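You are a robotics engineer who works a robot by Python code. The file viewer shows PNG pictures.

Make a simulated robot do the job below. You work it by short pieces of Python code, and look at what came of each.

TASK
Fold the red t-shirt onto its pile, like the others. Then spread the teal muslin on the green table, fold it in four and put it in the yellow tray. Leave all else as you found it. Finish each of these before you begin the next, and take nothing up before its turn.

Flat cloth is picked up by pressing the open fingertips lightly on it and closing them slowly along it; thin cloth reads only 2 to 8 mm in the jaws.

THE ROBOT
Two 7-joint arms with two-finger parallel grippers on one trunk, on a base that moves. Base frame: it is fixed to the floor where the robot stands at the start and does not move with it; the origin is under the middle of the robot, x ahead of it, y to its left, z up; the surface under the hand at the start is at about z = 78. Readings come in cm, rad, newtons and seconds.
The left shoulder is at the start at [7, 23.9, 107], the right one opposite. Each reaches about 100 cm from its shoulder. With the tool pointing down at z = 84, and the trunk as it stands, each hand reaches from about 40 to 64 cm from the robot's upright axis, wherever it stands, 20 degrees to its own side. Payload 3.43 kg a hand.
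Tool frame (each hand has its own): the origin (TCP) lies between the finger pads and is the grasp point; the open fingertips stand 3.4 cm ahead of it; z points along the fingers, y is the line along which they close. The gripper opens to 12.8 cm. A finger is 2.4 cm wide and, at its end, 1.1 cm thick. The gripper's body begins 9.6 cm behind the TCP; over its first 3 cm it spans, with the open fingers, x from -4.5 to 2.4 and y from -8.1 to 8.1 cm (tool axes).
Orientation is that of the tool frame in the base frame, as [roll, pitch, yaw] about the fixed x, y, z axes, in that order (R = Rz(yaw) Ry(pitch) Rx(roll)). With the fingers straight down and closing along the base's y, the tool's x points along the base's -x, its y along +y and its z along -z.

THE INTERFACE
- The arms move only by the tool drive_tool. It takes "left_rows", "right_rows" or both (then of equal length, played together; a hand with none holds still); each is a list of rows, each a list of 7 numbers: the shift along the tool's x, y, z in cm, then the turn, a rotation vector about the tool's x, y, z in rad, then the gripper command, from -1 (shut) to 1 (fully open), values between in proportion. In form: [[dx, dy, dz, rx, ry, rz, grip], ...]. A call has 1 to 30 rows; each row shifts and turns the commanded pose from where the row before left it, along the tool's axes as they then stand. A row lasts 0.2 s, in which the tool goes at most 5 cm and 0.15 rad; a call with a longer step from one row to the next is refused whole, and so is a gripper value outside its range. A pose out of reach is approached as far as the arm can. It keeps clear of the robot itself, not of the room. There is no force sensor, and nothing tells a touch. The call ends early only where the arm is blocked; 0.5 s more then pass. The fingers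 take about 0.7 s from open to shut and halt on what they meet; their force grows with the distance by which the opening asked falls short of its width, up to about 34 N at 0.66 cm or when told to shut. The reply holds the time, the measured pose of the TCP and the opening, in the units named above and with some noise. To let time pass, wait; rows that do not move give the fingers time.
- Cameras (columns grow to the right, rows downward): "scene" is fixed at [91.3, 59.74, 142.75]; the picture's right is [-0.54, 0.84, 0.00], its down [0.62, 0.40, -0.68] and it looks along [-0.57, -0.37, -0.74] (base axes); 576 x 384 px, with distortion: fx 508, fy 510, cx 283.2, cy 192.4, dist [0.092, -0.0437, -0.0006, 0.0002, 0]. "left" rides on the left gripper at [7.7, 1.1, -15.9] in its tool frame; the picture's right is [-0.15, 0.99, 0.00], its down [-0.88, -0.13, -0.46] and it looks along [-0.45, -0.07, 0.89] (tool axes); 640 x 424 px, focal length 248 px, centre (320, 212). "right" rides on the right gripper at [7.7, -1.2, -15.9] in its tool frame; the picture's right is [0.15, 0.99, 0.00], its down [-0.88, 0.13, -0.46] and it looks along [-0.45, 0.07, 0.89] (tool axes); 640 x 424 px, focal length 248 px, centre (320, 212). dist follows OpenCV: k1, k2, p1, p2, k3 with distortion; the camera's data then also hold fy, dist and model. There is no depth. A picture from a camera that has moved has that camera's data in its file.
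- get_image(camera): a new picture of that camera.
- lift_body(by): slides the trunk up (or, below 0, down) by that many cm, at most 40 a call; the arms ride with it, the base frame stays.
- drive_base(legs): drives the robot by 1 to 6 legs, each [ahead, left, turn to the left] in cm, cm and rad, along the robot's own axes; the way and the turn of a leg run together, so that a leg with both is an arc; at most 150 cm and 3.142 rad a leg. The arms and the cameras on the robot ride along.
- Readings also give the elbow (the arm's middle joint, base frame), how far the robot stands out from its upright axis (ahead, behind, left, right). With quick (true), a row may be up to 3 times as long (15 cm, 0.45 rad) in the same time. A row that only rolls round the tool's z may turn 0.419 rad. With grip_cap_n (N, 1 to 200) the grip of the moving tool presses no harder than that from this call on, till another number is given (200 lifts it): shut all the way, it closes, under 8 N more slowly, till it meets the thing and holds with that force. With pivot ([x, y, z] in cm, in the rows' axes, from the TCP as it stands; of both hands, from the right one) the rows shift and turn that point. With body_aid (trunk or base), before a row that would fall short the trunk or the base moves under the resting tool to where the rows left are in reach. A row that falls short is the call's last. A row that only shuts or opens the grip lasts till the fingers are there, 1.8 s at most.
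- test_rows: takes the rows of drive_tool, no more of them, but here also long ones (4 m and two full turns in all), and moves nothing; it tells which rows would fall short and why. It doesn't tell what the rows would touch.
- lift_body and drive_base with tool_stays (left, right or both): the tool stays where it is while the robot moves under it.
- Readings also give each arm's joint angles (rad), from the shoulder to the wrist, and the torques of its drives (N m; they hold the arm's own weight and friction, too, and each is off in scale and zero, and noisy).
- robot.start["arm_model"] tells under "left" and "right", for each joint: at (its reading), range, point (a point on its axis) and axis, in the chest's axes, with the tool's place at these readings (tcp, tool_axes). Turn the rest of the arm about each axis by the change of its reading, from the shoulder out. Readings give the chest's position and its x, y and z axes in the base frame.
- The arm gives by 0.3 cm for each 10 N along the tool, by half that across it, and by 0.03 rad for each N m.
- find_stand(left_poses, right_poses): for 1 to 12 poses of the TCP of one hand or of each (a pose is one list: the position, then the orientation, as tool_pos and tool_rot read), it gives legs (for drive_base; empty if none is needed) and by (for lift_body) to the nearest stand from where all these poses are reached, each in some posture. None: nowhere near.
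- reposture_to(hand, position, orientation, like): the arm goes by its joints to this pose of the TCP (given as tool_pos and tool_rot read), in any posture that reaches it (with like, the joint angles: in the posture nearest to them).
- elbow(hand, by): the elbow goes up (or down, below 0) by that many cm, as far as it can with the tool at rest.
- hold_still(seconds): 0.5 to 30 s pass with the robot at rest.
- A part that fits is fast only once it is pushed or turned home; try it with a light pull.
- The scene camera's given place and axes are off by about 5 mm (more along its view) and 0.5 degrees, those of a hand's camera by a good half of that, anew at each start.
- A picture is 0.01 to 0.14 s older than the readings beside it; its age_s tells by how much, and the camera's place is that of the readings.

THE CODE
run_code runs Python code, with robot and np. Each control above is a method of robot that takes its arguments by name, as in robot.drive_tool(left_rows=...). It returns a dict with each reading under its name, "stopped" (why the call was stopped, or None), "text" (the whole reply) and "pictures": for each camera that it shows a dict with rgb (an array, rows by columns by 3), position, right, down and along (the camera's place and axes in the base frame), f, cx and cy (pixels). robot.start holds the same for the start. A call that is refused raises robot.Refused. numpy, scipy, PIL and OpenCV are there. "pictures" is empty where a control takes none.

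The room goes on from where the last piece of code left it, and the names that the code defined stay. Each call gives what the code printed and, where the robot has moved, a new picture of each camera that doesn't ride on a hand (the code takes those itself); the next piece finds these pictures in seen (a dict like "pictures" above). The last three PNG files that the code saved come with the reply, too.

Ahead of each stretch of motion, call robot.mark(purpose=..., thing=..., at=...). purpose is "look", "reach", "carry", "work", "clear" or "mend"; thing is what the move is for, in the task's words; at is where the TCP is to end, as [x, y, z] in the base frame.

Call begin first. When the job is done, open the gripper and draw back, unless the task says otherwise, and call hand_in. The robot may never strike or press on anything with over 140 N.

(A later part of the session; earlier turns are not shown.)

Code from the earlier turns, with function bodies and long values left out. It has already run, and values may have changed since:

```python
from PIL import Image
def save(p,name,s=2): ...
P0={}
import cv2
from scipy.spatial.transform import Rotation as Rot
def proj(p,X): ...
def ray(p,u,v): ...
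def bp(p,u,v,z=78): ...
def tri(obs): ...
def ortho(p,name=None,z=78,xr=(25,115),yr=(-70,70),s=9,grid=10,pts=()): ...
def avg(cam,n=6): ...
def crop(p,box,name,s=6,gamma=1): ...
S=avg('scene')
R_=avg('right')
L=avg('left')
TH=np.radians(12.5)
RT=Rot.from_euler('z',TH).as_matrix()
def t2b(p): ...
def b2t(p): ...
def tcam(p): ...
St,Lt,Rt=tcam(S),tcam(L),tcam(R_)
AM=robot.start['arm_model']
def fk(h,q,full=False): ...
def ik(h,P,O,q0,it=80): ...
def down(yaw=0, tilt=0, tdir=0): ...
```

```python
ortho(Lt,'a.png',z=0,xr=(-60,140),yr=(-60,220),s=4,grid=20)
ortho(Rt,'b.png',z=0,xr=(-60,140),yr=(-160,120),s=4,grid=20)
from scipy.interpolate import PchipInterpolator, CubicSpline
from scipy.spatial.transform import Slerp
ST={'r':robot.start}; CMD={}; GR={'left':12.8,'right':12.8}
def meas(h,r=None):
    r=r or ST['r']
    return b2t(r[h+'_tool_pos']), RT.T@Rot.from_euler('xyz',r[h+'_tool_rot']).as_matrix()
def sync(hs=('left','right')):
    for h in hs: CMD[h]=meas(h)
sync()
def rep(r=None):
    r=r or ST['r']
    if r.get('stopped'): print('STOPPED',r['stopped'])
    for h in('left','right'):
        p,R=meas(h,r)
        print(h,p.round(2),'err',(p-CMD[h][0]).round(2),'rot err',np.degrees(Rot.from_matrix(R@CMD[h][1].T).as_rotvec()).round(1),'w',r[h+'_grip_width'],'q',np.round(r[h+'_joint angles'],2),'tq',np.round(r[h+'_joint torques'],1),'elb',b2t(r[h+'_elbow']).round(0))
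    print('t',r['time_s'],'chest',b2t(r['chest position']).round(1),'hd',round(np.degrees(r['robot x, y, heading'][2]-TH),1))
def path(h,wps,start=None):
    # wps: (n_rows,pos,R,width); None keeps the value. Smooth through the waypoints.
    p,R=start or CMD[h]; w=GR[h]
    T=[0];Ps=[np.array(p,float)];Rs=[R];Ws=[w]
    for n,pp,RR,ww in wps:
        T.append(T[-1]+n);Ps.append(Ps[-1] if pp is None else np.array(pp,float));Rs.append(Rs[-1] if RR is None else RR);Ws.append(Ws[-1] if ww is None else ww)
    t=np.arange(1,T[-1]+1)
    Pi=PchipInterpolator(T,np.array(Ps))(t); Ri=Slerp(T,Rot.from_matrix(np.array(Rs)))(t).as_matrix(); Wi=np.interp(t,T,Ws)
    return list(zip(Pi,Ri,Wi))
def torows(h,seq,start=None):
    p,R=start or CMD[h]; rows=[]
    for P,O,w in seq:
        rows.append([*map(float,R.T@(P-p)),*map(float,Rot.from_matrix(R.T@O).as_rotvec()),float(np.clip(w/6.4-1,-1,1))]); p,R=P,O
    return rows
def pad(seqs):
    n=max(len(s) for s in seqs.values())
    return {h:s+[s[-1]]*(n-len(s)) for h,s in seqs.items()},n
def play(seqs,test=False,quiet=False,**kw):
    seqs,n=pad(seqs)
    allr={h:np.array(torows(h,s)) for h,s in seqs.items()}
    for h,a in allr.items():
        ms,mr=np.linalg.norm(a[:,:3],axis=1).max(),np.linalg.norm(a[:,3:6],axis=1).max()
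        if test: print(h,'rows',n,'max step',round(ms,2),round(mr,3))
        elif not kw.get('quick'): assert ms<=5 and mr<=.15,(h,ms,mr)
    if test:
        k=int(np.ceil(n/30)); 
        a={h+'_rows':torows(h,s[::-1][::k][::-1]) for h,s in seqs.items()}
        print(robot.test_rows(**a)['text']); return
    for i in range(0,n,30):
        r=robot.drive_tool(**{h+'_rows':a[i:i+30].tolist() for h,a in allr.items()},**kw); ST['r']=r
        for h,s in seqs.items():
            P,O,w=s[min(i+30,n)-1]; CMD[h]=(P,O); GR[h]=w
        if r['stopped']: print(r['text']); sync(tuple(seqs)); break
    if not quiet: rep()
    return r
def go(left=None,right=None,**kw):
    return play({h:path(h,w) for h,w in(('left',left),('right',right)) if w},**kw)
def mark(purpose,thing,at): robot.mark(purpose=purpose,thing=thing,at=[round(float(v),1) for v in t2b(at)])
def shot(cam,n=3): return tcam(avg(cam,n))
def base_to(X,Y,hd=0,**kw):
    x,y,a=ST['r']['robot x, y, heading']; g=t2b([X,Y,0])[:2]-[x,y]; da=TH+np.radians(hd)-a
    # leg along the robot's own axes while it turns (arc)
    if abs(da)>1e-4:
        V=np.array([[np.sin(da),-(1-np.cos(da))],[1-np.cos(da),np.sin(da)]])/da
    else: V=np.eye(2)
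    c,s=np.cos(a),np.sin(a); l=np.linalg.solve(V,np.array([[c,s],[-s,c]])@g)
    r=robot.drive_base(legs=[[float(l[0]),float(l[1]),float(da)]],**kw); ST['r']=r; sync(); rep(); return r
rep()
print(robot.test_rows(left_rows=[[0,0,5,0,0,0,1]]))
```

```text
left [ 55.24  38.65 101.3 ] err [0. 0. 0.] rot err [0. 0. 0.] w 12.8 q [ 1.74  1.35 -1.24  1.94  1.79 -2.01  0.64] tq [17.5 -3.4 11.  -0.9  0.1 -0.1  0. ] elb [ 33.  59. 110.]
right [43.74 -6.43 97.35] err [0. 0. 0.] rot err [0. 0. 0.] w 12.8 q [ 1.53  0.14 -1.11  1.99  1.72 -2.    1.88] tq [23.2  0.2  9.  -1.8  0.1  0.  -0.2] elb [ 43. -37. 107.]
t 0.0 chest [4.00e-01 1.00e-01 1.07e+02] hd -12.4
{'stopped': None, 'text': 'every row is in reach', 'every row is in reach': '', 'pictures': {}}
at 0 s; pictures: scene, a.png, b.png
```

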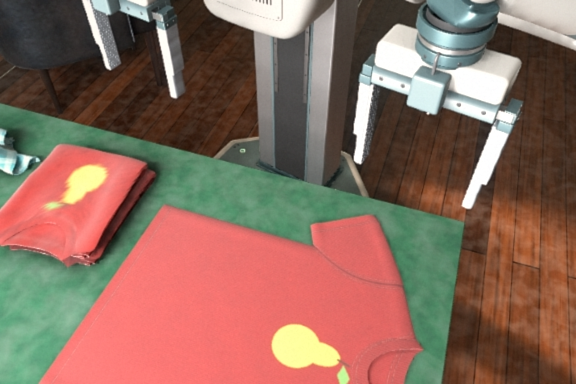

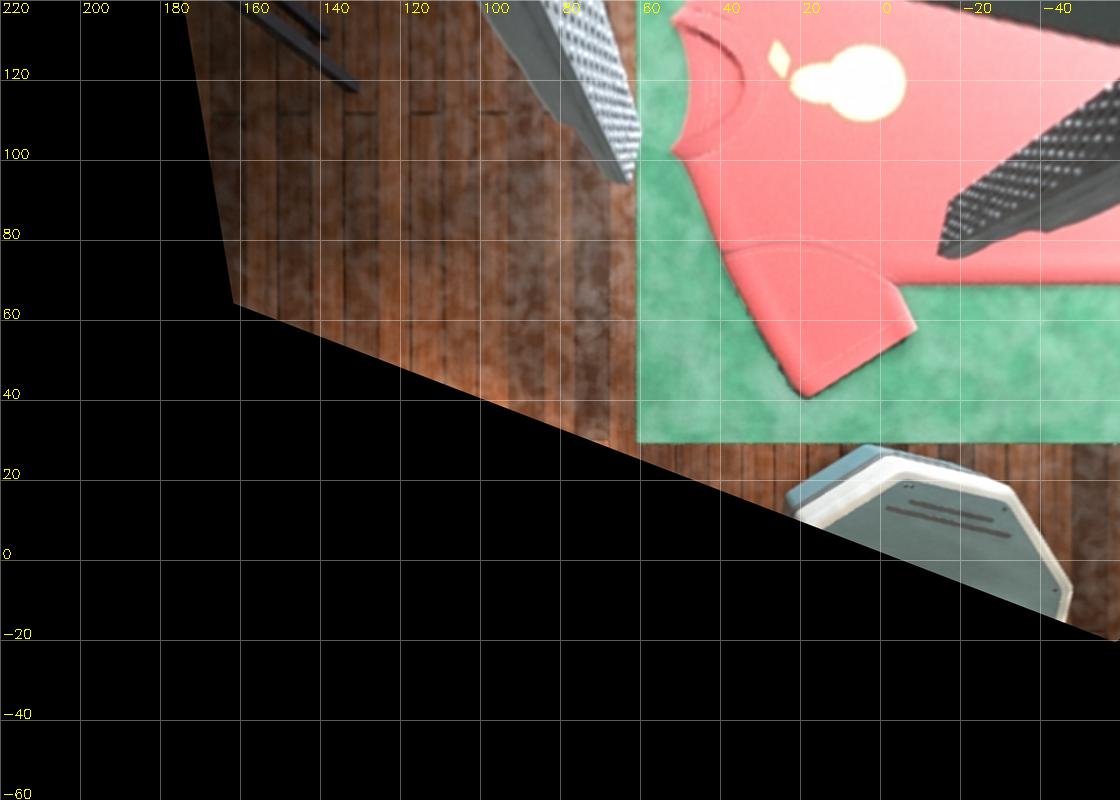

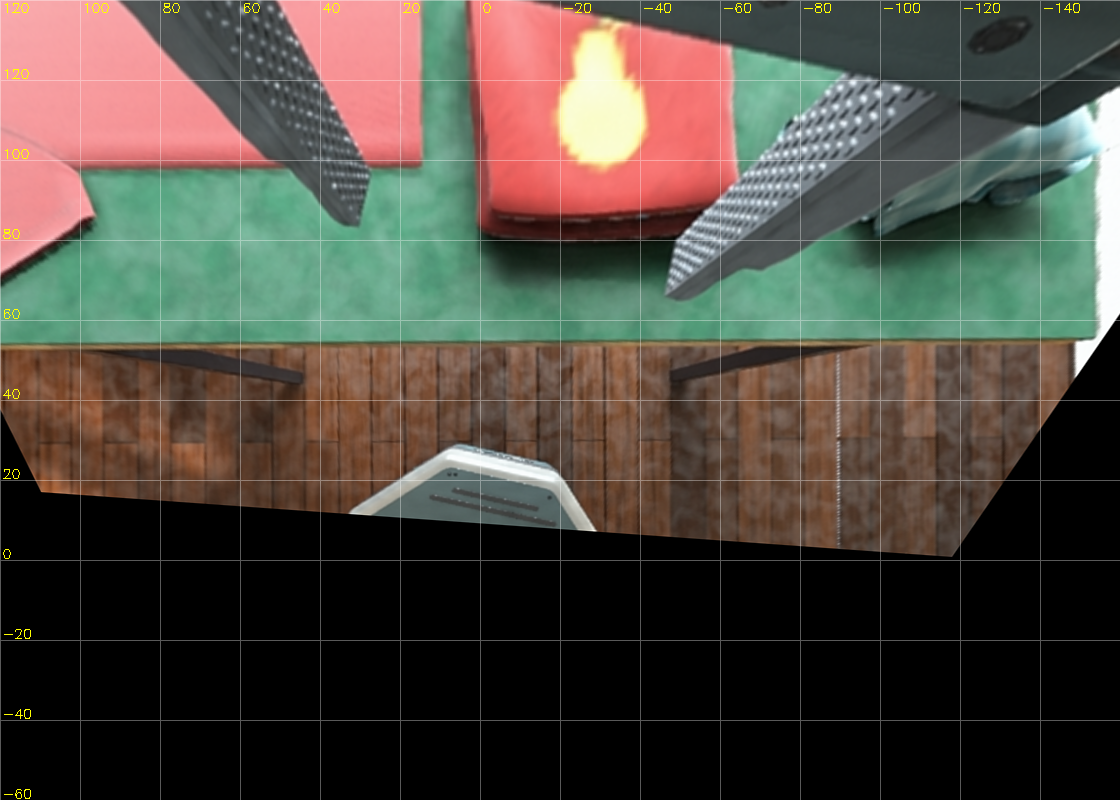

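```python
RL,RR=down(-90),down(90)
wl=[(12,[63.3,41.8,100],RL,5)]; wr=[(12,[63.3,1.9,100],RR,5)]
go(wl,wr,test=True)
mark('reach','red t-shirt',[63.3,41.8,100])
go([(14,[63.3,41.8,100],RL,5)],[(14,[63.3,1.9,100],RR,5)])
base_to(6,21,0,tool_stays='both')
L1,R1=shot('left'),shot('right')
save(L1,'a.png');save(R1,'b.png')
```

```text
left rows 12 max step 0.73 0.113
right rows 12 max step 1.79 0.149
every row is in reach
left [ 63.18  41.71 100.16] err [-0.12 -0.09  0.16] rot err [-0.1 -0.  -0.1] w 5.0 q [ 1.66  1.25 -1.22  1.66  1.64 -2.01 -0.93] tq [22.5 -2.4 11.5  0.2  0.1 -0.2  0.1] elb [ 36.  57. 110.]
right [ 63.17   1.8  100.1 ] err [-0.13 -0.1   0.1 ] rot err [ 0.1 -0.3  0.1] w 5.0 q [ 1.77 -0.13 -1.38  1.12  1.67 -1.8  -0.52] tq [27.2  2.8  9.7 -1.1  0.2 -0.1 -0.1] elb [ 44. -25. 116.]
t 4.2 chest [  0.5   0.2 107. ] hd -12.4
left [ 63.08  41.99 100.25] err [0. 0. 0.] rot err [0. 0. 0.] w 5.0 q [ 1.69  0.68 -1.26  1.81  1.76 -1.92 -0.39] tq [32.3 -1.7 11.5 -0.7 -0.  -0.   0. ] elb [ 48.  70. 112.]
right [ 63.21   2.15 100.16] err [0. 0. 0.] rot err [0. 0. 0.] w 5.0 q [ 1.73  0.66 -1.32  1.81  1.78 -1.87 -0.38] tq [23.5 -1.1 10.3 -2.7  0.1 -0.1 -0.3] elb [ 48. -27. 113.]
t 9.2 chest [  6.4  21.3 107. ] hd -0.1
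at 9 s; pictures: scene, a.png, b.png
```

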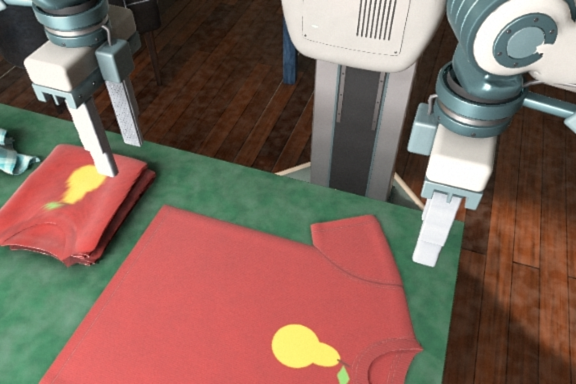

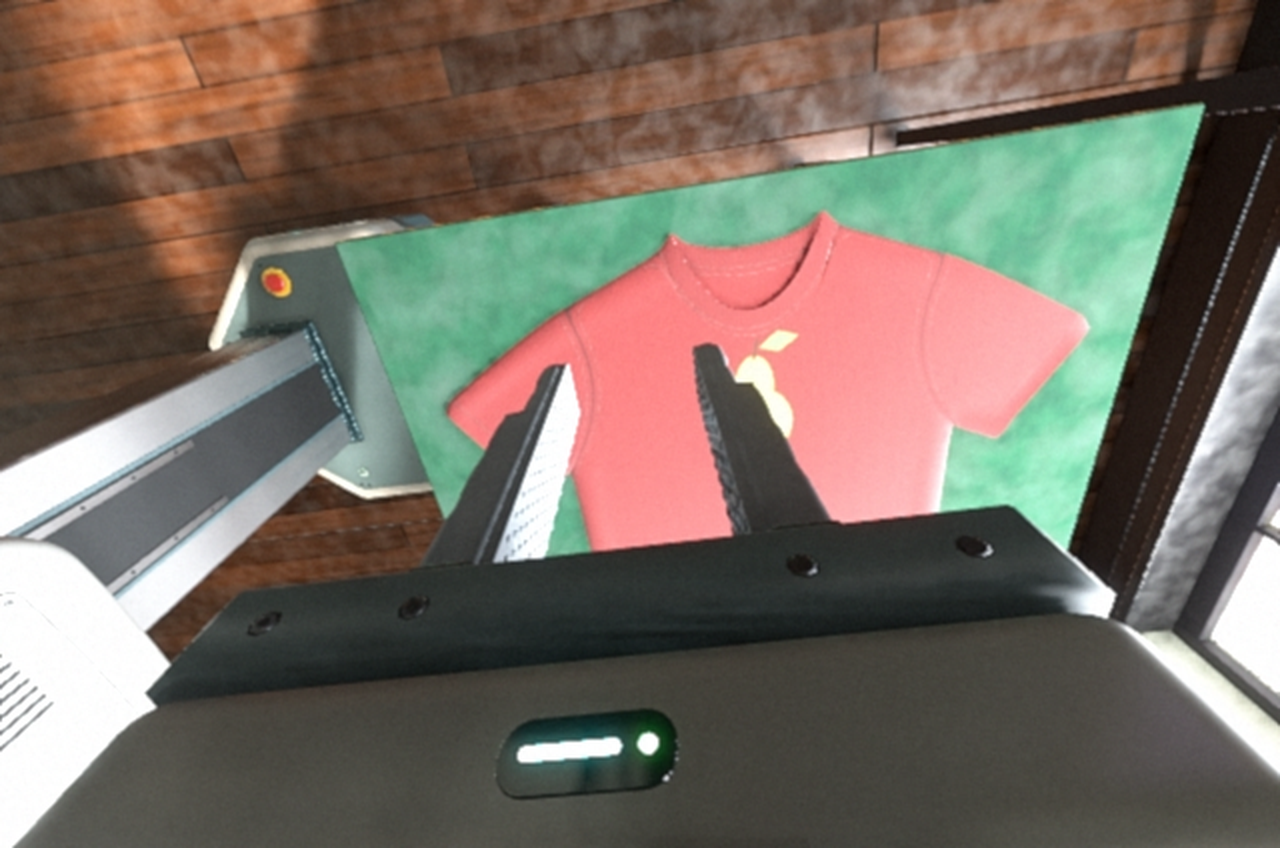

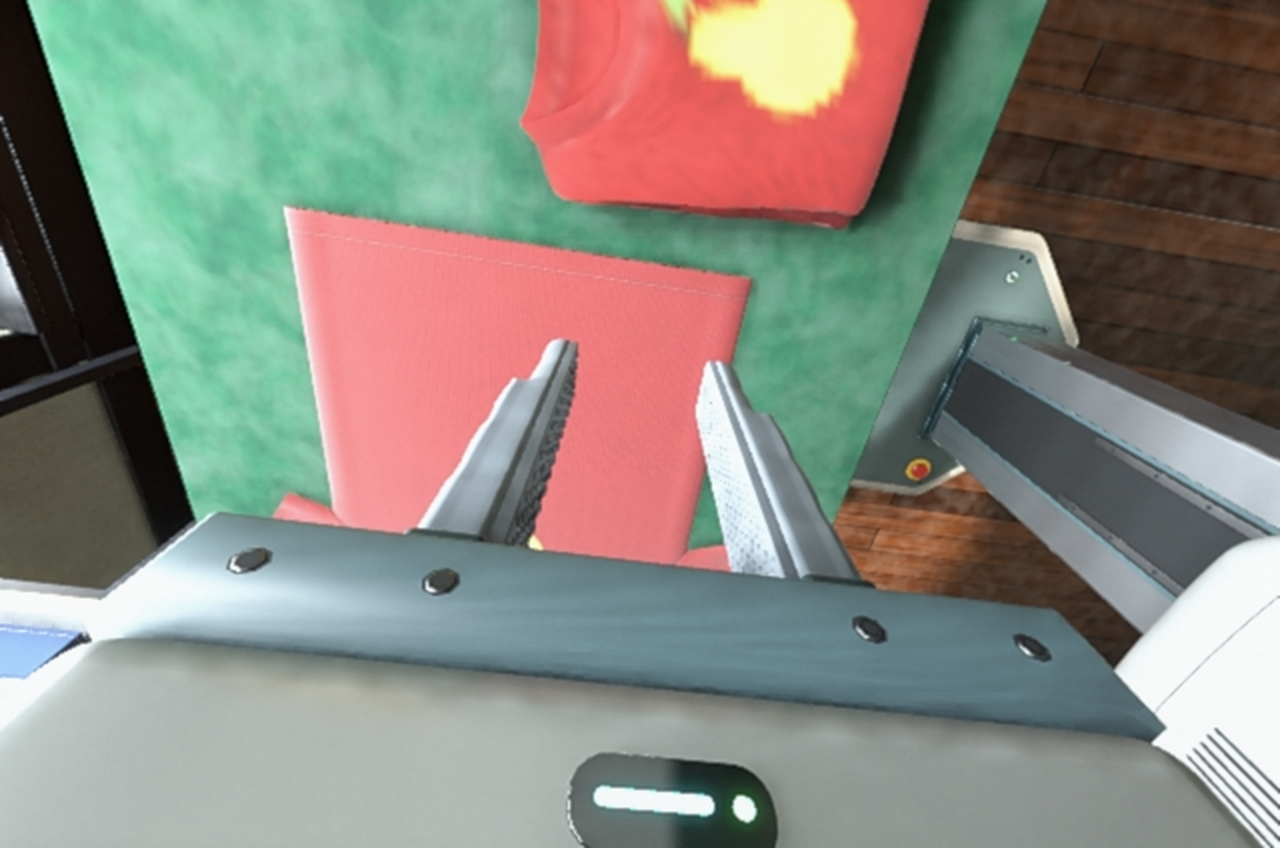

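```python
ortho(L1,'a.png',z=78.0,xr=(38,110),yr=(10,55),s=14,grid=5)
ortho(R1,'b.png',z=78.0,xr=(38,110),yr=(-25,25),s=14,grid=5)
print('corner',tri([(L1,336/2,243/2),(Lt,701/2,26/2)]))
print('corner',tri([(L1,336/2,243/2),(Lt,701/2,26/2),(St,928/2,443/2)]))
print('hem',tri([(R1,752/2,279/2),(Rt,737/2,434/2)]))
print('hem',tri([(R1,752/2,279/2),(Rt,737/2,434/2),(Lt,239/2,439/2),(St,328/2,410/2)]))
print('collar',tri([(L1,670/2,234/2),(Lt,756/2,377/2),(St,845/2,699/2)]))
def zmatch(p,q,xr,yr,zs=np.arange(76,80.1,.2),sig=10):
    out=[]
    for z in zs:
        a=[ortho(c,None,z=z,xr=xr,yr=yr,s=6,grid=0).astype(np.float32).mean(2) for c in(p,q)]
        a=[cv2.GaussianBlur(i,(0,0),1.2)-cv2.GaussianBlur(i,(0,0),sig) for i in a]
        out.append(np.corrcoef(a[0].ravel(),a[1].ravel())[0,1])
    i=int(np.argmax(out)); return round(zs[i],2),round(out[i],2)
print(zmatch(R1,Rt,(44,54),(-1,6)),zmatch(R1,St,(44,54),(-1,12)),zmatch(R1,Lt,(44,54),(1,12)),zmatch(R1,St,(75,82),(-8,-1)),zmatch(Lt,St,(44,54),(1,22)),zmatch(L1,St,(44,52),(41,47)),zmatch(Lt,Rt,(44,53),(10,22)))
```

```text
corner (array([41.83092117, 48.07642956, 78.28929453]), [array([1.3, 1.3]), array([ 1.3, -1.6])])
corner (array([41.66092463, 48.05435088, 77.62555056]), [array([2.7, 1. ]), array([ 0.1, -1.8]), array([ 1.1, -0.7])])
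hem (array([55.15020783,  0.37888801, 78.46702623]), [array([-0.1,  0.7]), array([-0.6, -0. ])])
hem (array([55.36576061,  0.27640111, 78.06934857]), [array([-1.9, -0.8]), array([-1.7,  0. ]), array([1.9, 0.3]), array([ 2.1, -2.8])])
collar (array([66.09635597, 45.24711817, 77.51512057]), [array([2.5, 0.4]), array([ 0.6, -1.7]), array([-0.4, -1.3])])
(np.float64(78.0), np.float64(0.64)) (np.float64(77.6), np.float64(0.38)) (np.float64(78.2), np.float64(0.51)) (np.float64(77.6), np.float64(0.99)) (np.float64(77.2), np.float64(0.82)) (np.float64(76.0), np.float64(0.98)) (np.float64(78.4), np.float64(0.98))
at 9 s; pictures: a.png, b.png
```

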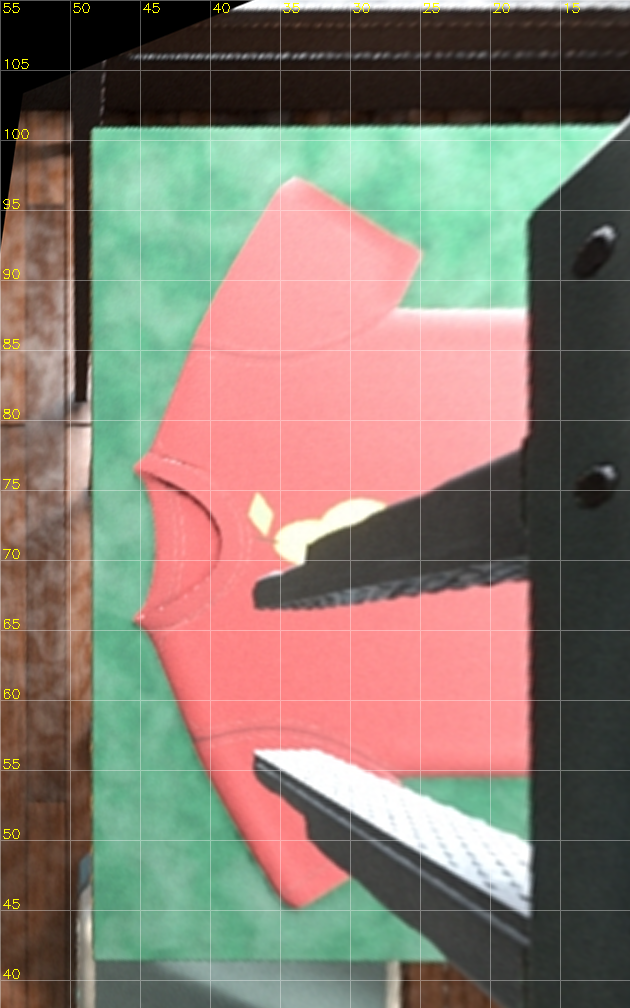

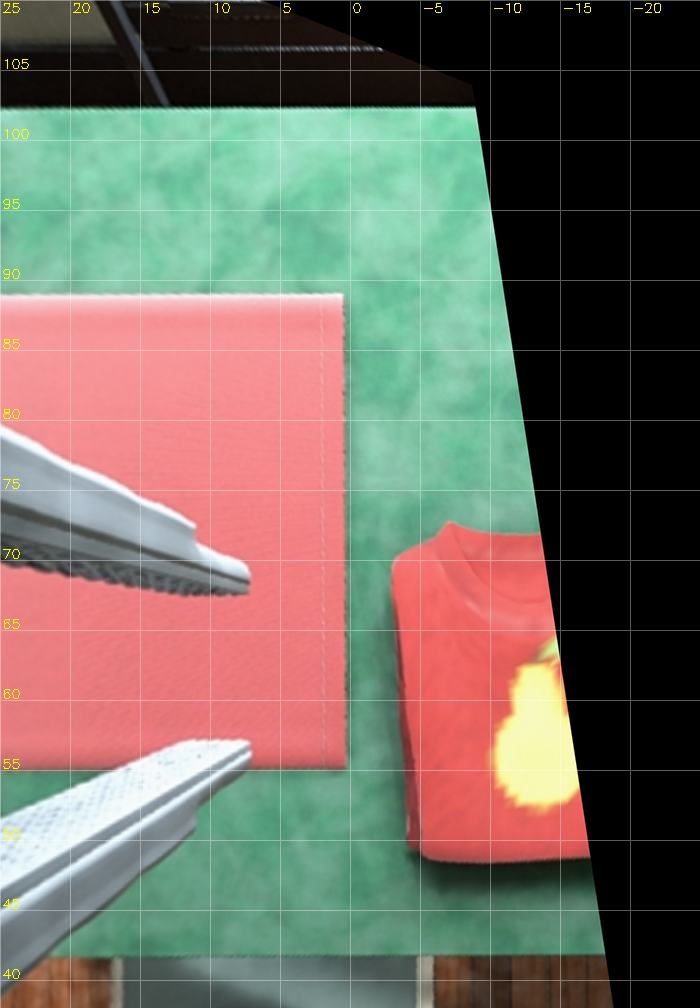

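```python
mark('reach','red t-shirt',[63,41.9,81.5])
go([(5,[63,41.9,84.5],RL,4.4),(3,[63,41.9,82.0],RL,4.4)],[(5,[63,1.9,84.5],RR,4.4),(3,[63,1.9,82.0],RR,4.4)])
go([(2,[63,41.9,81.45],RL,4.4)],[(2,[63,1.9,81.45],RR,4.4)])
L2,R2=shot('left'),shot('right')
crop(L2,(200,90,440,290),'a.png',4);crop(R2,(200,90,440,290),'b.png',4)
```

```text
left [63.02 41.99 81.98] err [ 0.02  0.09 -0.02] rot err [ 0.2 -0.1  0.2] w 4.4 q [ 1.51  0.74 -1.52  1.92  1.52 -1.6  -0.39] tq [31.2  0.2 12.6  0.9 -0.  -0.1 -0. ] elb [ 47.  72. 105.]
right [63.08  1.92 81.98] err [ 0.08  0.02 -0.02] rot err [-0.  -0.1 -0.1] w 4.4 q [ 1.5   0.72 -1.5   1.92  1.52 -1.61 -0.37] tq [23.4 -0.3 11.2 -0.4  0.1  0.  -0.2] elb [ 47. -28. 105.]
t 11.8 chest [  6.4  21.3 107. ] hd -0.1
left [63.04 41.97 81.61] err [0.04 0.07 0.16] rot err [ 0.2 -0.3  0.2] w 4.4 q [ 1.5   0.74 -1.52  1.92  1.52 -1.59 -0.39] tq [28.4  0.  10.   0.8  0.4  0.2  0. ] elb [ 47.  72. 105.]
right [63.05  1.96 81.68] err [0.05 0.06 0.23] rot err [-0.  -0.2 -0.1] w 4.4 q [ 1.49  0.71 -1.5   1.92  1.51 -1.6  -0.37] tq [21.   1.   9.3 -0.6  0.2  0.1 -0.3] elb [ 47. -28. 104.]
t 12.4 chest [  6.3  21.3 107. ] hd -0.1
at 12 s; pictures: scene, a.png, b.png
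```

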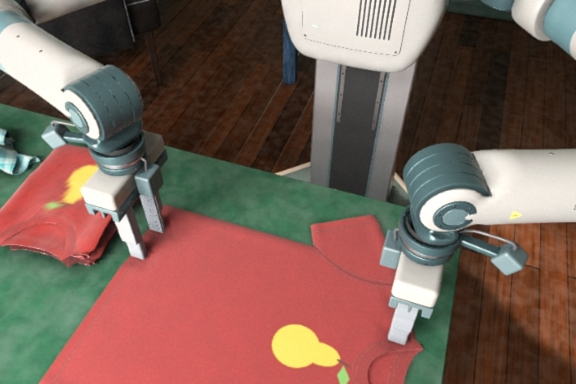

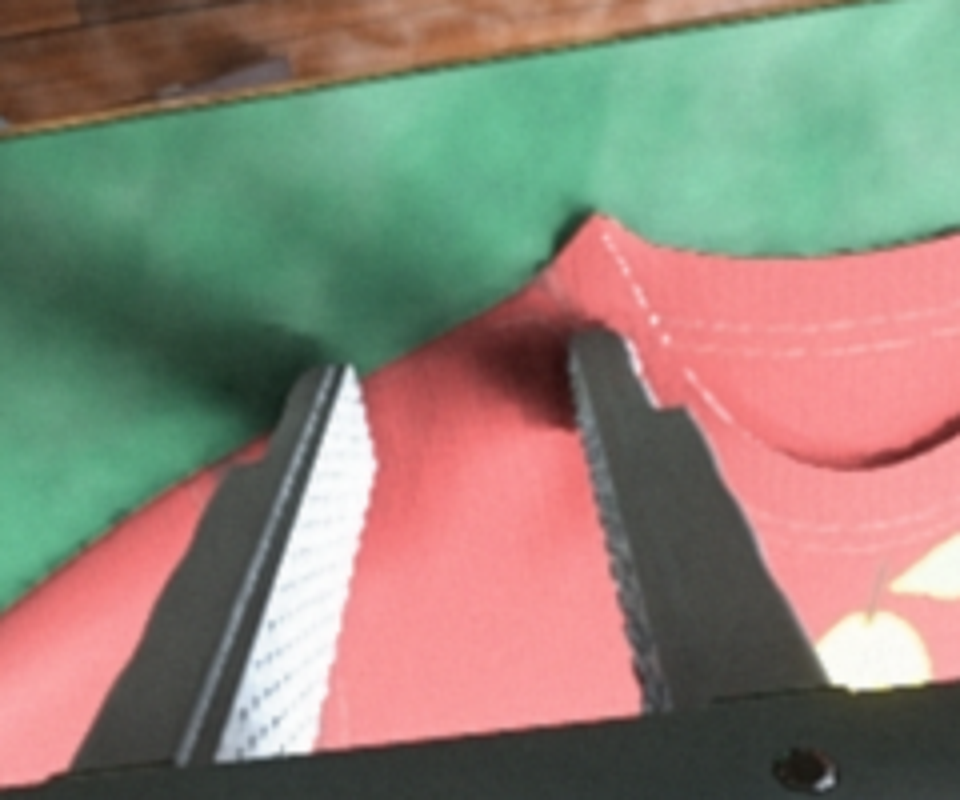

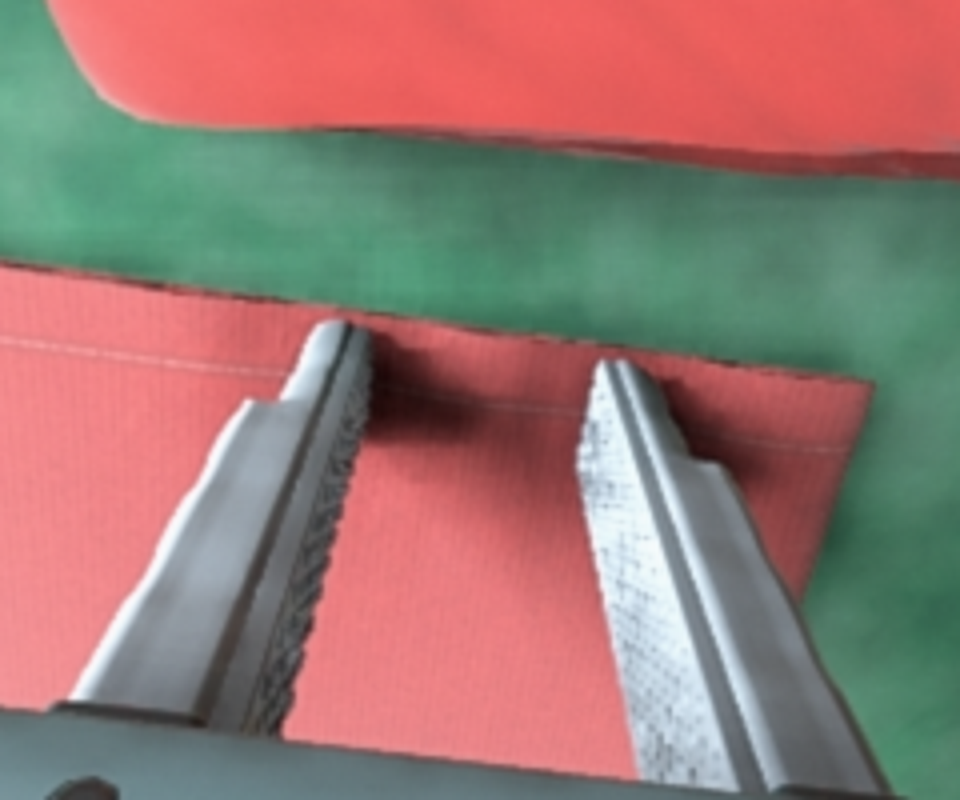

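```python
mark('work','red t-shirt',[62.5,41.9,92])
go([(8,None,None,0),(2,None,None,0)],[(8,None,None,0),(2,None,None,0)])
go([(6,[62.5,42.0,92],None,0)],[(6,[62.5,1.8,92],None,0)])
L2,R2=shot('left'),shot('right')
crop(L2,(160,60,480,300),'a.png',3);crop(R2,(160,60,480,300),'b.png',3); save(shot('scene'),'c.png')
```

```text
left [63.07 42.01 81.62] err [0.07 0.11 0.17] rot err [-0.1 -0.3 -0.2] w 0.44 q [ 1.5   0.74 -1.52  1.92  1.52 -1.59 -0.4 ] tq [28.7  0.4 10.2  0.5  0.1 -0.4  0. ] elb [ 47.  72. 105.]
right [63.11  1.97 81.68] err [0.11 0.07 0.23] rot err [-0.  -0.4 -0. ] w 0.48 q [ 1.49  0.72 -1.5   1.92  1.51 -1.6  -0.37] tq [20.8  0.7  9.1 -0.4  0.  -0.1 -0.3] elb [ 47. -28. 104.]
t 20.0 chest [  6.3  21.3 107. ] hd -0.1
left [62.52 42.08 91.93] err [ 0.02  0.08 -0.07] rot err [-0.  -0.1 -0.2] w 0.44 q [ 1.66  0.74 -1.44  1.91  1.69 -1.72 -0.39] tq [32.5 -1.2 12.2 -0.6  0.  -0.4 -0. ] elb [ 47.  72. 110.]
right [62.56  1.84 91.98] err [ 0.06  0.04 -0.02] rot err [-0.1  0.2 -0. ] w 0.44 q [ 1.65  0.71 -1.43  1.9   1.69 -1.73 -0.36] tq [23.1 -0.9 11.3 -2.1  0.1 -0.2 -0.2] elb [ 47. -28. 110.]
t 21.7 chest [  6.3  21.3 107. ] hd -0.1
at 22 s; pictures: scene, a.png, b.png, c.png
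```

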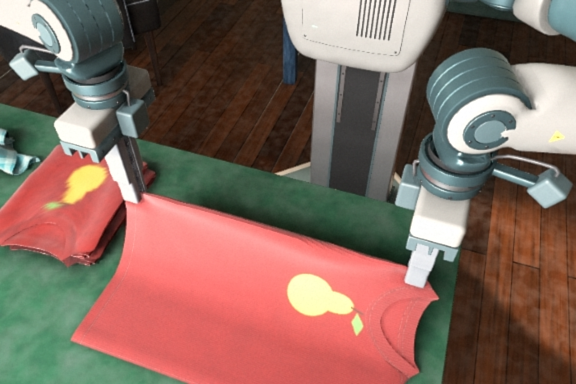

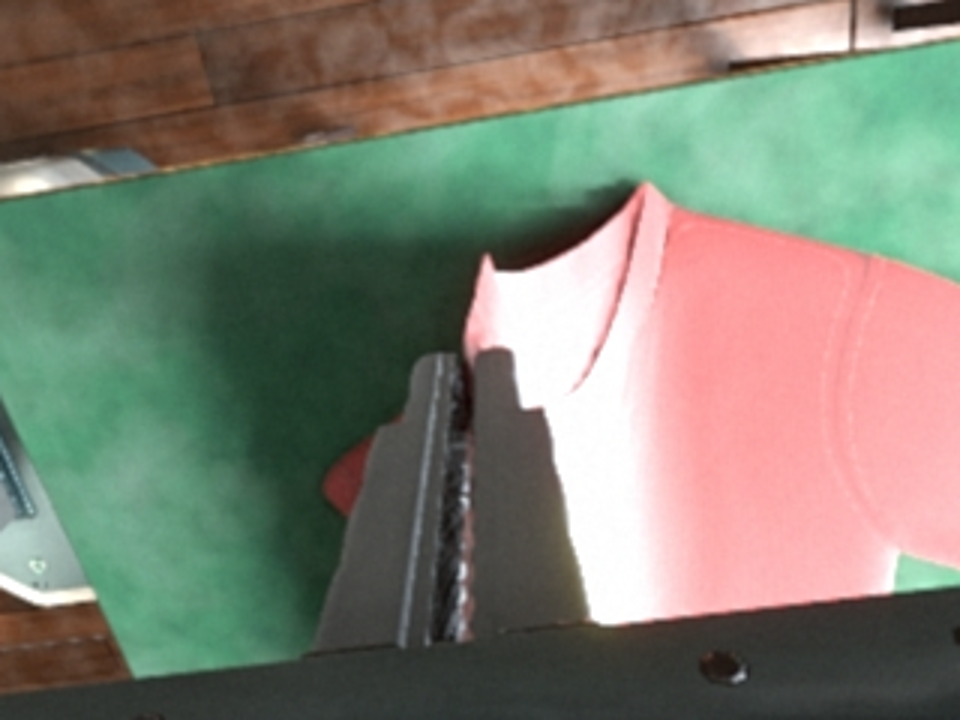

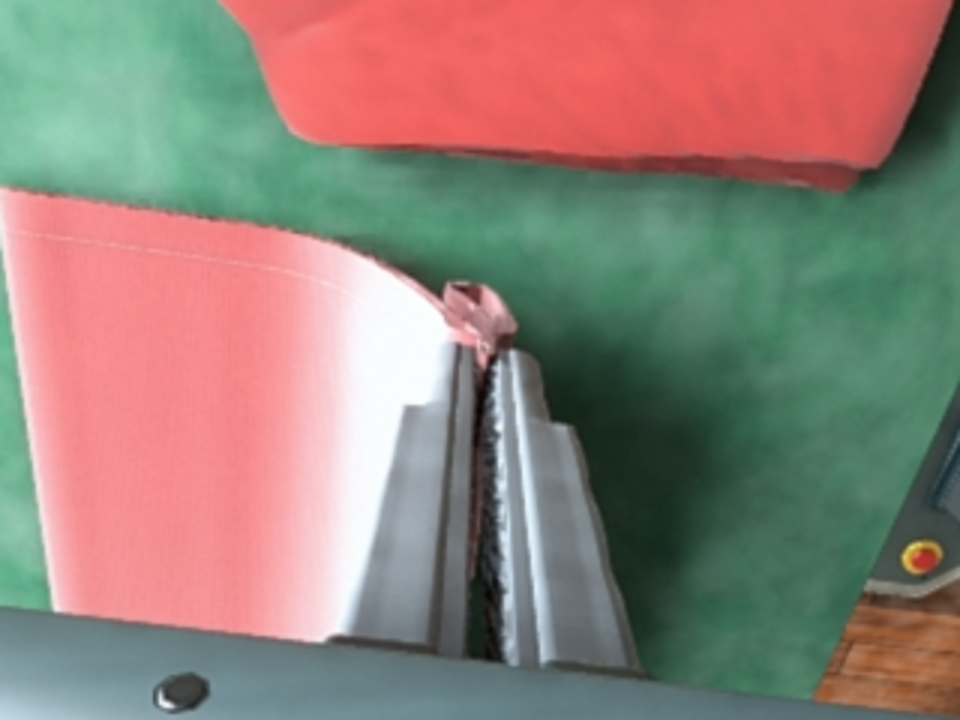

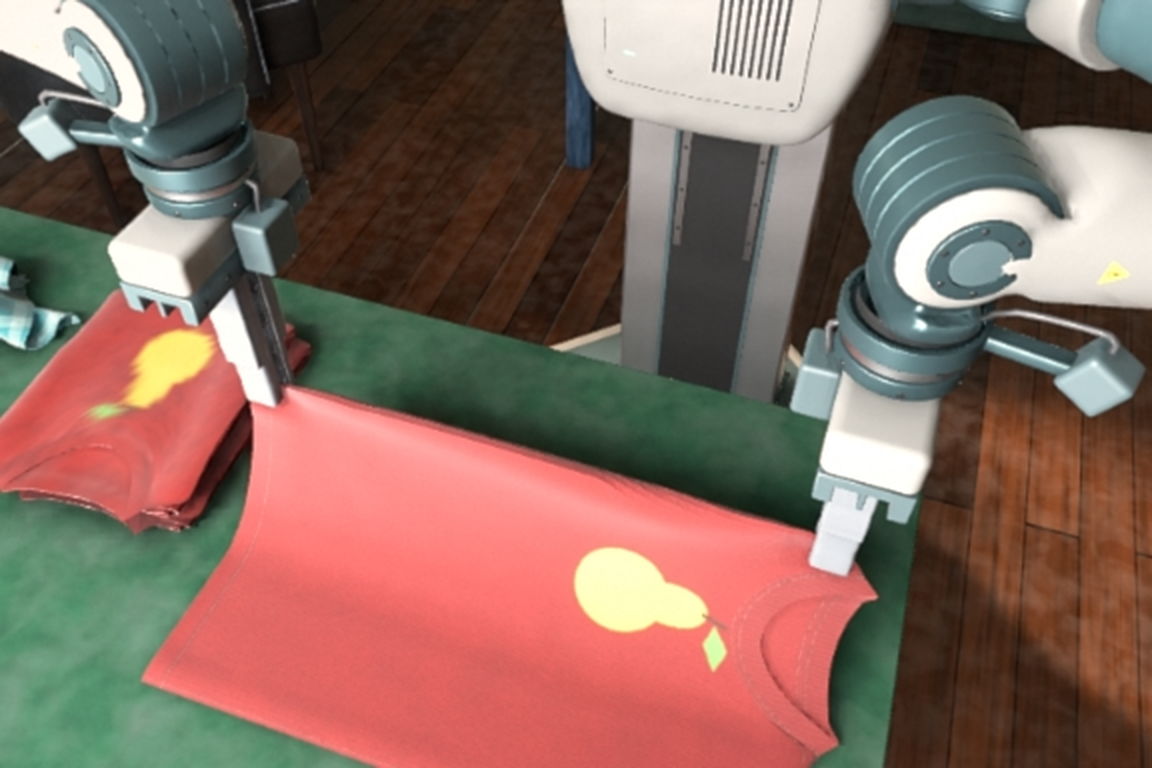

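```python
wl=[(7,[55,42.0,107],None,0),(8,[44.5,42.0,116.5],None,0),(2,None,None,0)]
wr=[(7,[55,1.8,107],None,0),(8,[44.5,1.8,116.5],None,0),(2,None,None,0)]
go(wl+[(10,[81,42,83],None,0)],wr+[(10,[81,1.8,83],None,0)],test=True)
mark('work','red t-shirt',[44.5,42,116.5])
go(wl,wr)
L2,R2=shot('left',1),shot('right',1)
crop(L2,(160,60,480,300),'a.png',3);crop(R2,(160,60,480,300),'b.png',3); save(shot('scene',1),'c.png')
```

```text
left rows 27 max step 8.74 0.0
right rows 27 max step 8.74 0.0
every row is in reach
left [ 44.53  42.13 116.42] err [ 0.03  0.13 -0.08] rot err [-0.  -0.1 -0.2] w 0.44 q [ 2.27  0.78 -1.41  2.06  2.34 -1.86 -0.14] tq [21.5 -5.1  8.  -4.8  0.1 -0.4  0. ] elb [ 38.  73. 128.]
right [ 44.6    1.89 116.47] err [ 0.1   0.09 -0.03] rot err [-0.1  0.2 -0. ] w 0.44 q [ 2.26  0.75 -1.4   2.05  2.34 -1.85 -0.1 ] tq [15.4 -5.2  7.3 -6.1  0.2 -0.2 -0.3] elb [ 39. -29. 129.]
t 25.7 chest [  6.2  21.3 107. ] hd -0.1
at 27 s; pictures: scene, a.png, b.png, c.png
```

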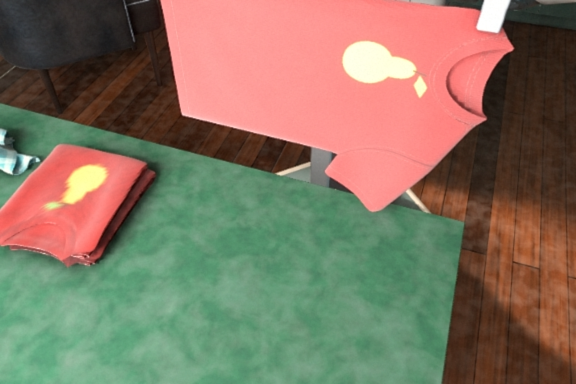

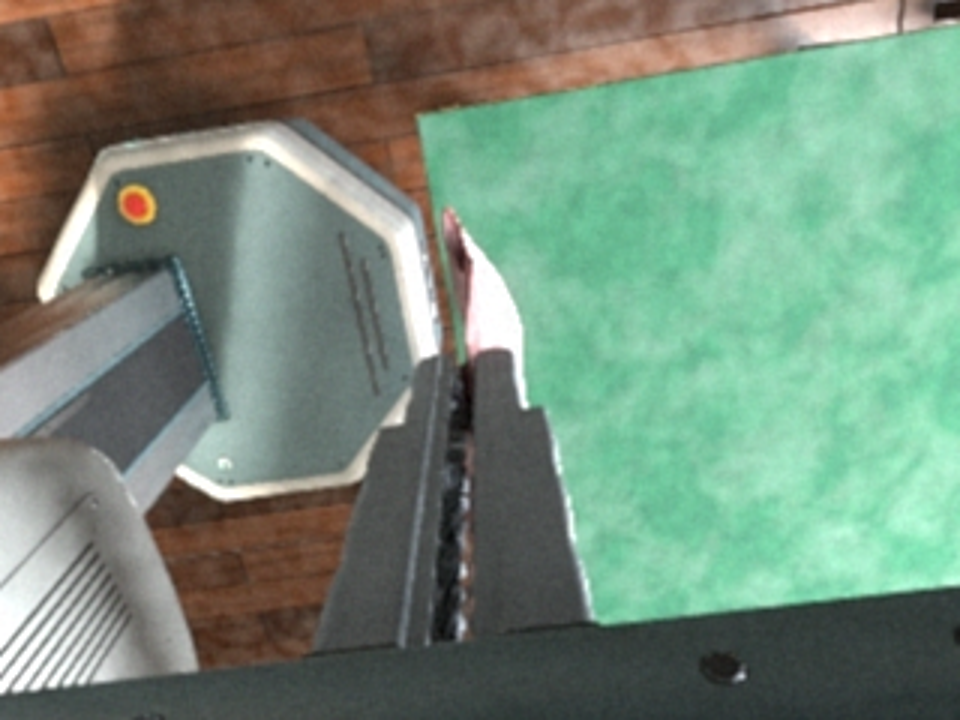

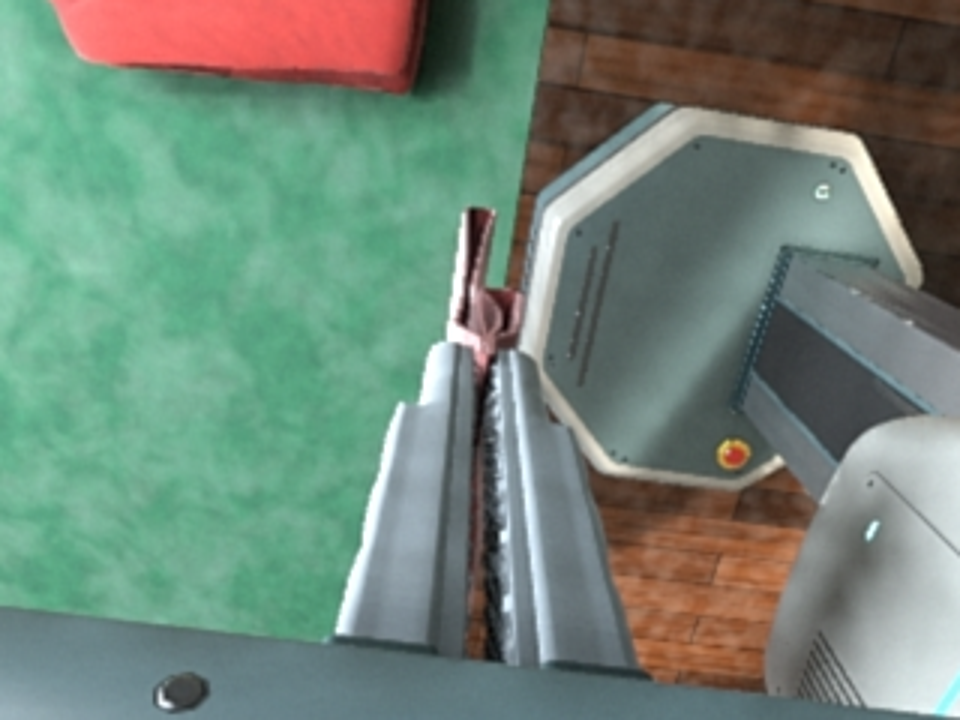

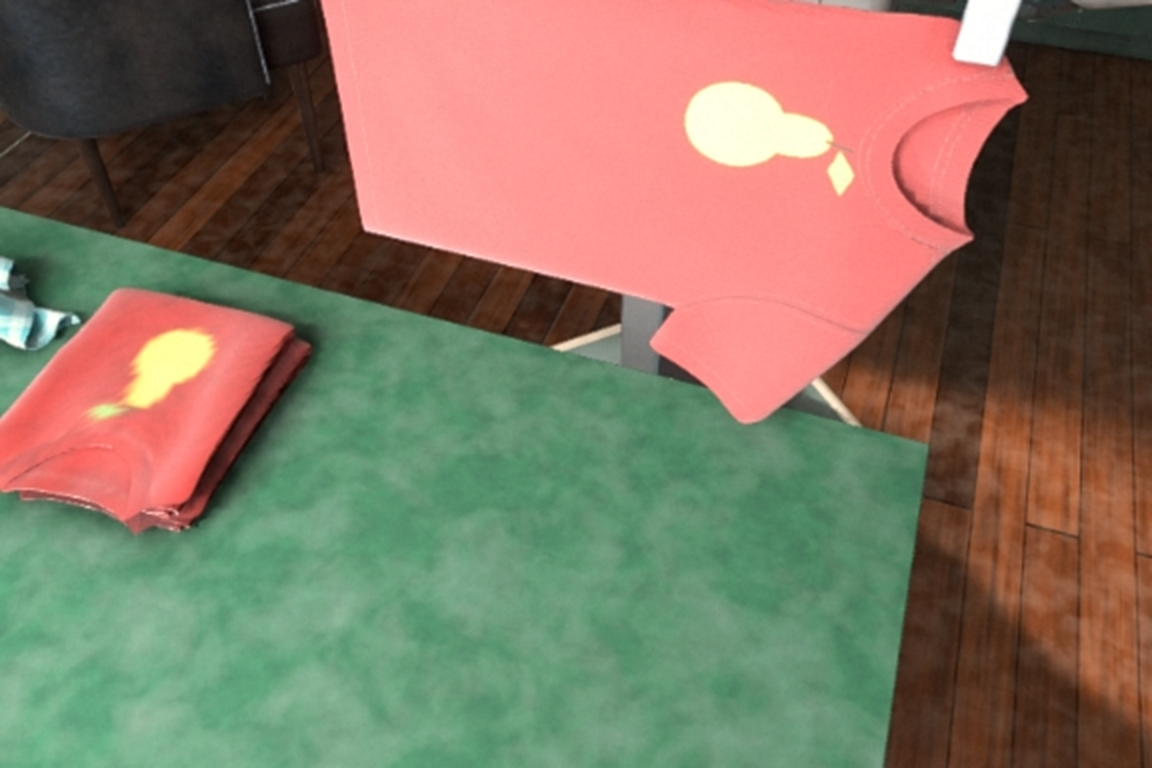

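```python
def two(wps,yl=42.0,yr=1.8):
    return [(n,[x,yl,z],None,w) for n,x,z,w in wps],[(n,[x,yr,z],None,w) for n,x,z,w in wps]
mark('work','red t-shirt',[80,42,82.8])
go(*two([(5,49.5,113.5,0),(4,56.5,107.3,0),(5,66.5,97.2,0),(5,76,87.3,0),(4,80,82.8,0)]))
L2,R2=shot('left',1),shot('right',1)
crop(L2,(120,60,520,300),'a.png',3);crop(R2,(120,60,520,300),'b.png',3); S2=shot('scene',1); ortho(S2,'c.png',z=78.4,xr=(38,95),yr=(-10,52),s=14,grid=5)
```

```text
left [80.16 42.14 82.72] err [ 0.16  0.14 -0.08] rot err [ 0.   0.1 -0.2] w 0.44 q [ 1.63  0.48 -1.69  1.21  1.65 -1.5  -0.85] tq [40.1 -0.5 10.9 -0.3 -0.2 -0.1  0.1] elb [ 52.  62. 109.]
right [80.1   1.87 82.74] err [ 0.1   0.07 -0.06] rot err [ 0.1  0.  -0. ] w 0.44 q [ 1.62  0.46 -1.68  1.22  1.64 -1.5  -0.82] tq [28.4  0.6  9.8 -1.3 -0.2  0.  -0.2] elb [ 53. -19. 109.]
t 32.0 chest [  6.5  21.3 107. ] hd -0.1
at 32 s; pictures: scene, a.png, b.png, c.png
```

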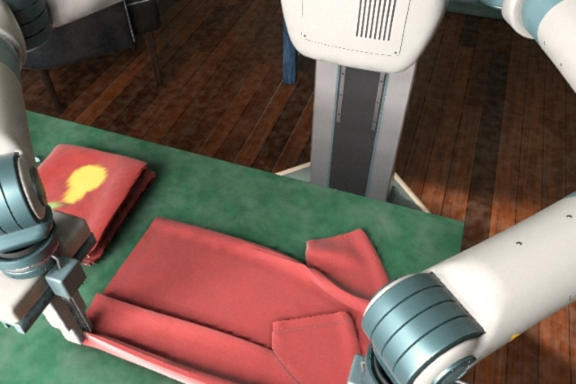

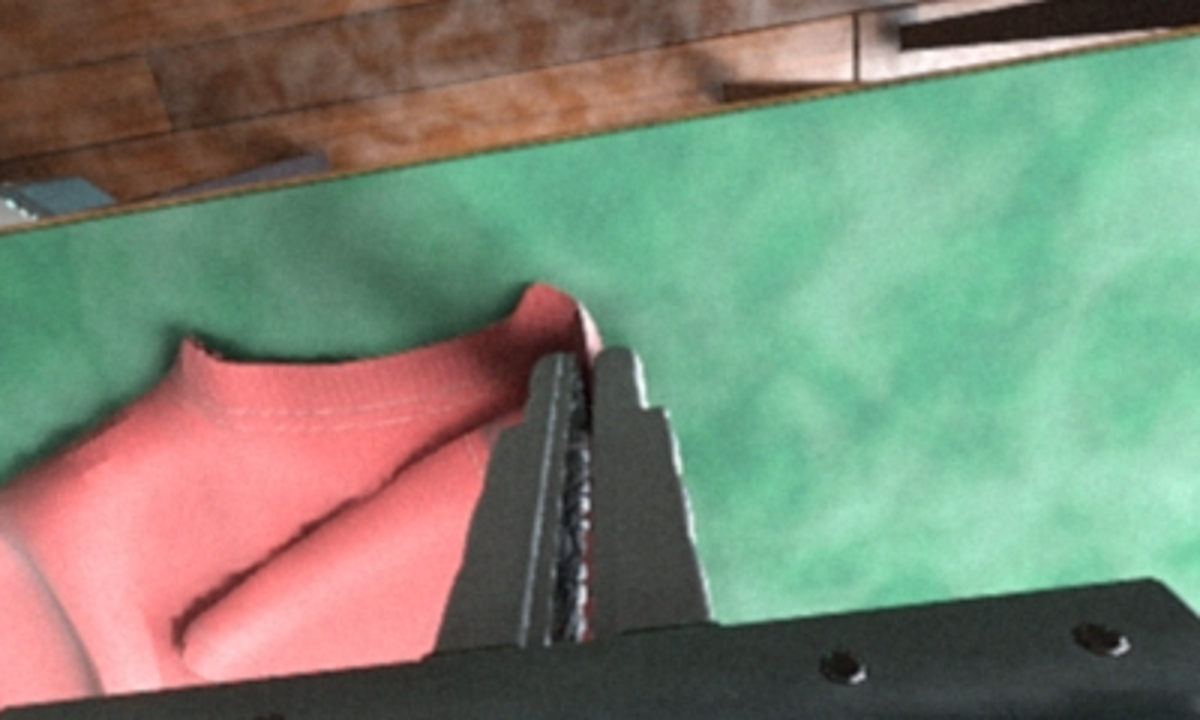

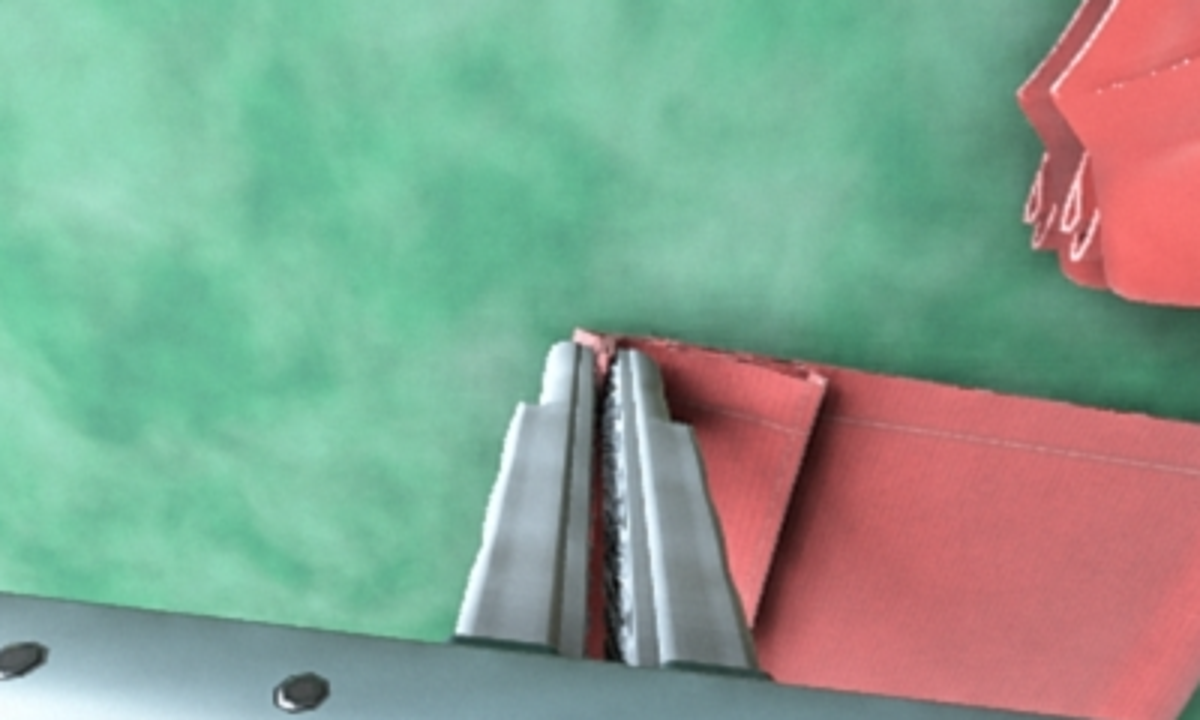

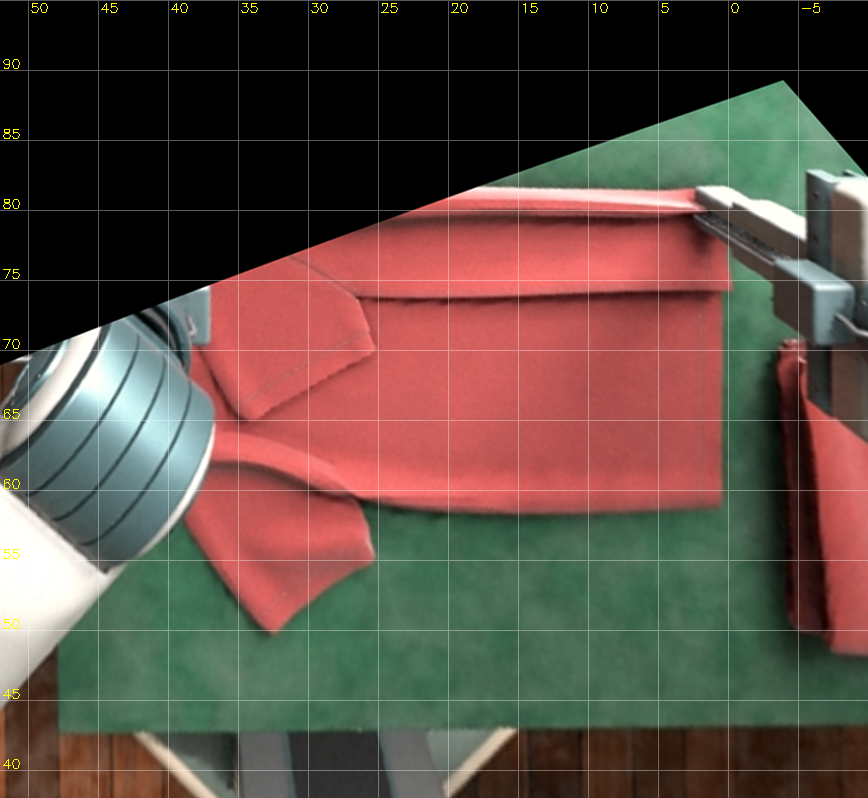

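```python
mark('clear','red t-shirt',[81.5,42,88])
go(*two([(4,81.3,82.8,3.0),(4,81.8,88,3.4)]),quiet=True)
mark('reach','red t-shirt',[62,37,96])
go([(8,[62,37,96],None,4.4)],[(8,[64,2,96],None,4.4)])
L2,R2=shot('left'),shot('right');S2=shot('scene')
ortho(L2,'a.png',z=78.4,xr=(42,90),yr=(15,50),s=18,grid=5)
ortho(R2,'b.png',z=78.4,xr=(42,90),yr=(-10,25),s=18,grid=5)
ortho(S2,'c.png',z=78.4,xr=(38,95),yr=(-10,52),s=14,grid=5)
```

```text
left [62.13 37.15 95.9 ] err [ 0.13  0.15 -0.1 ] rot err [-0.1  0.1 -0.2] w 4.44 q [ 1.86  0.63 -1.61  1.88  1.83 -1.62 -0.33] tq [32.  -2.  12.6 -1.8  0.2 -0.2  0. ] elb [ 48.  68. 117.]
right [64.2   1.99 95.93] err [ 0.2  -0.01 -0.07] rot err [ 0.1  0.2 -0.1] w 4.36 q [ 1.84  0.69 -1.61  1.82  1.81 -1.65 -0.43] tq [23.2 -2.8 10.6 -2.9  0.1 -0.1 -0.3] elb [ 47. -27. 116.]
t 36.6 chest [  6.4  21.3 107. ] hd -0.1
at 37 s; pictures: scene, a.png, b.png, c.png
```

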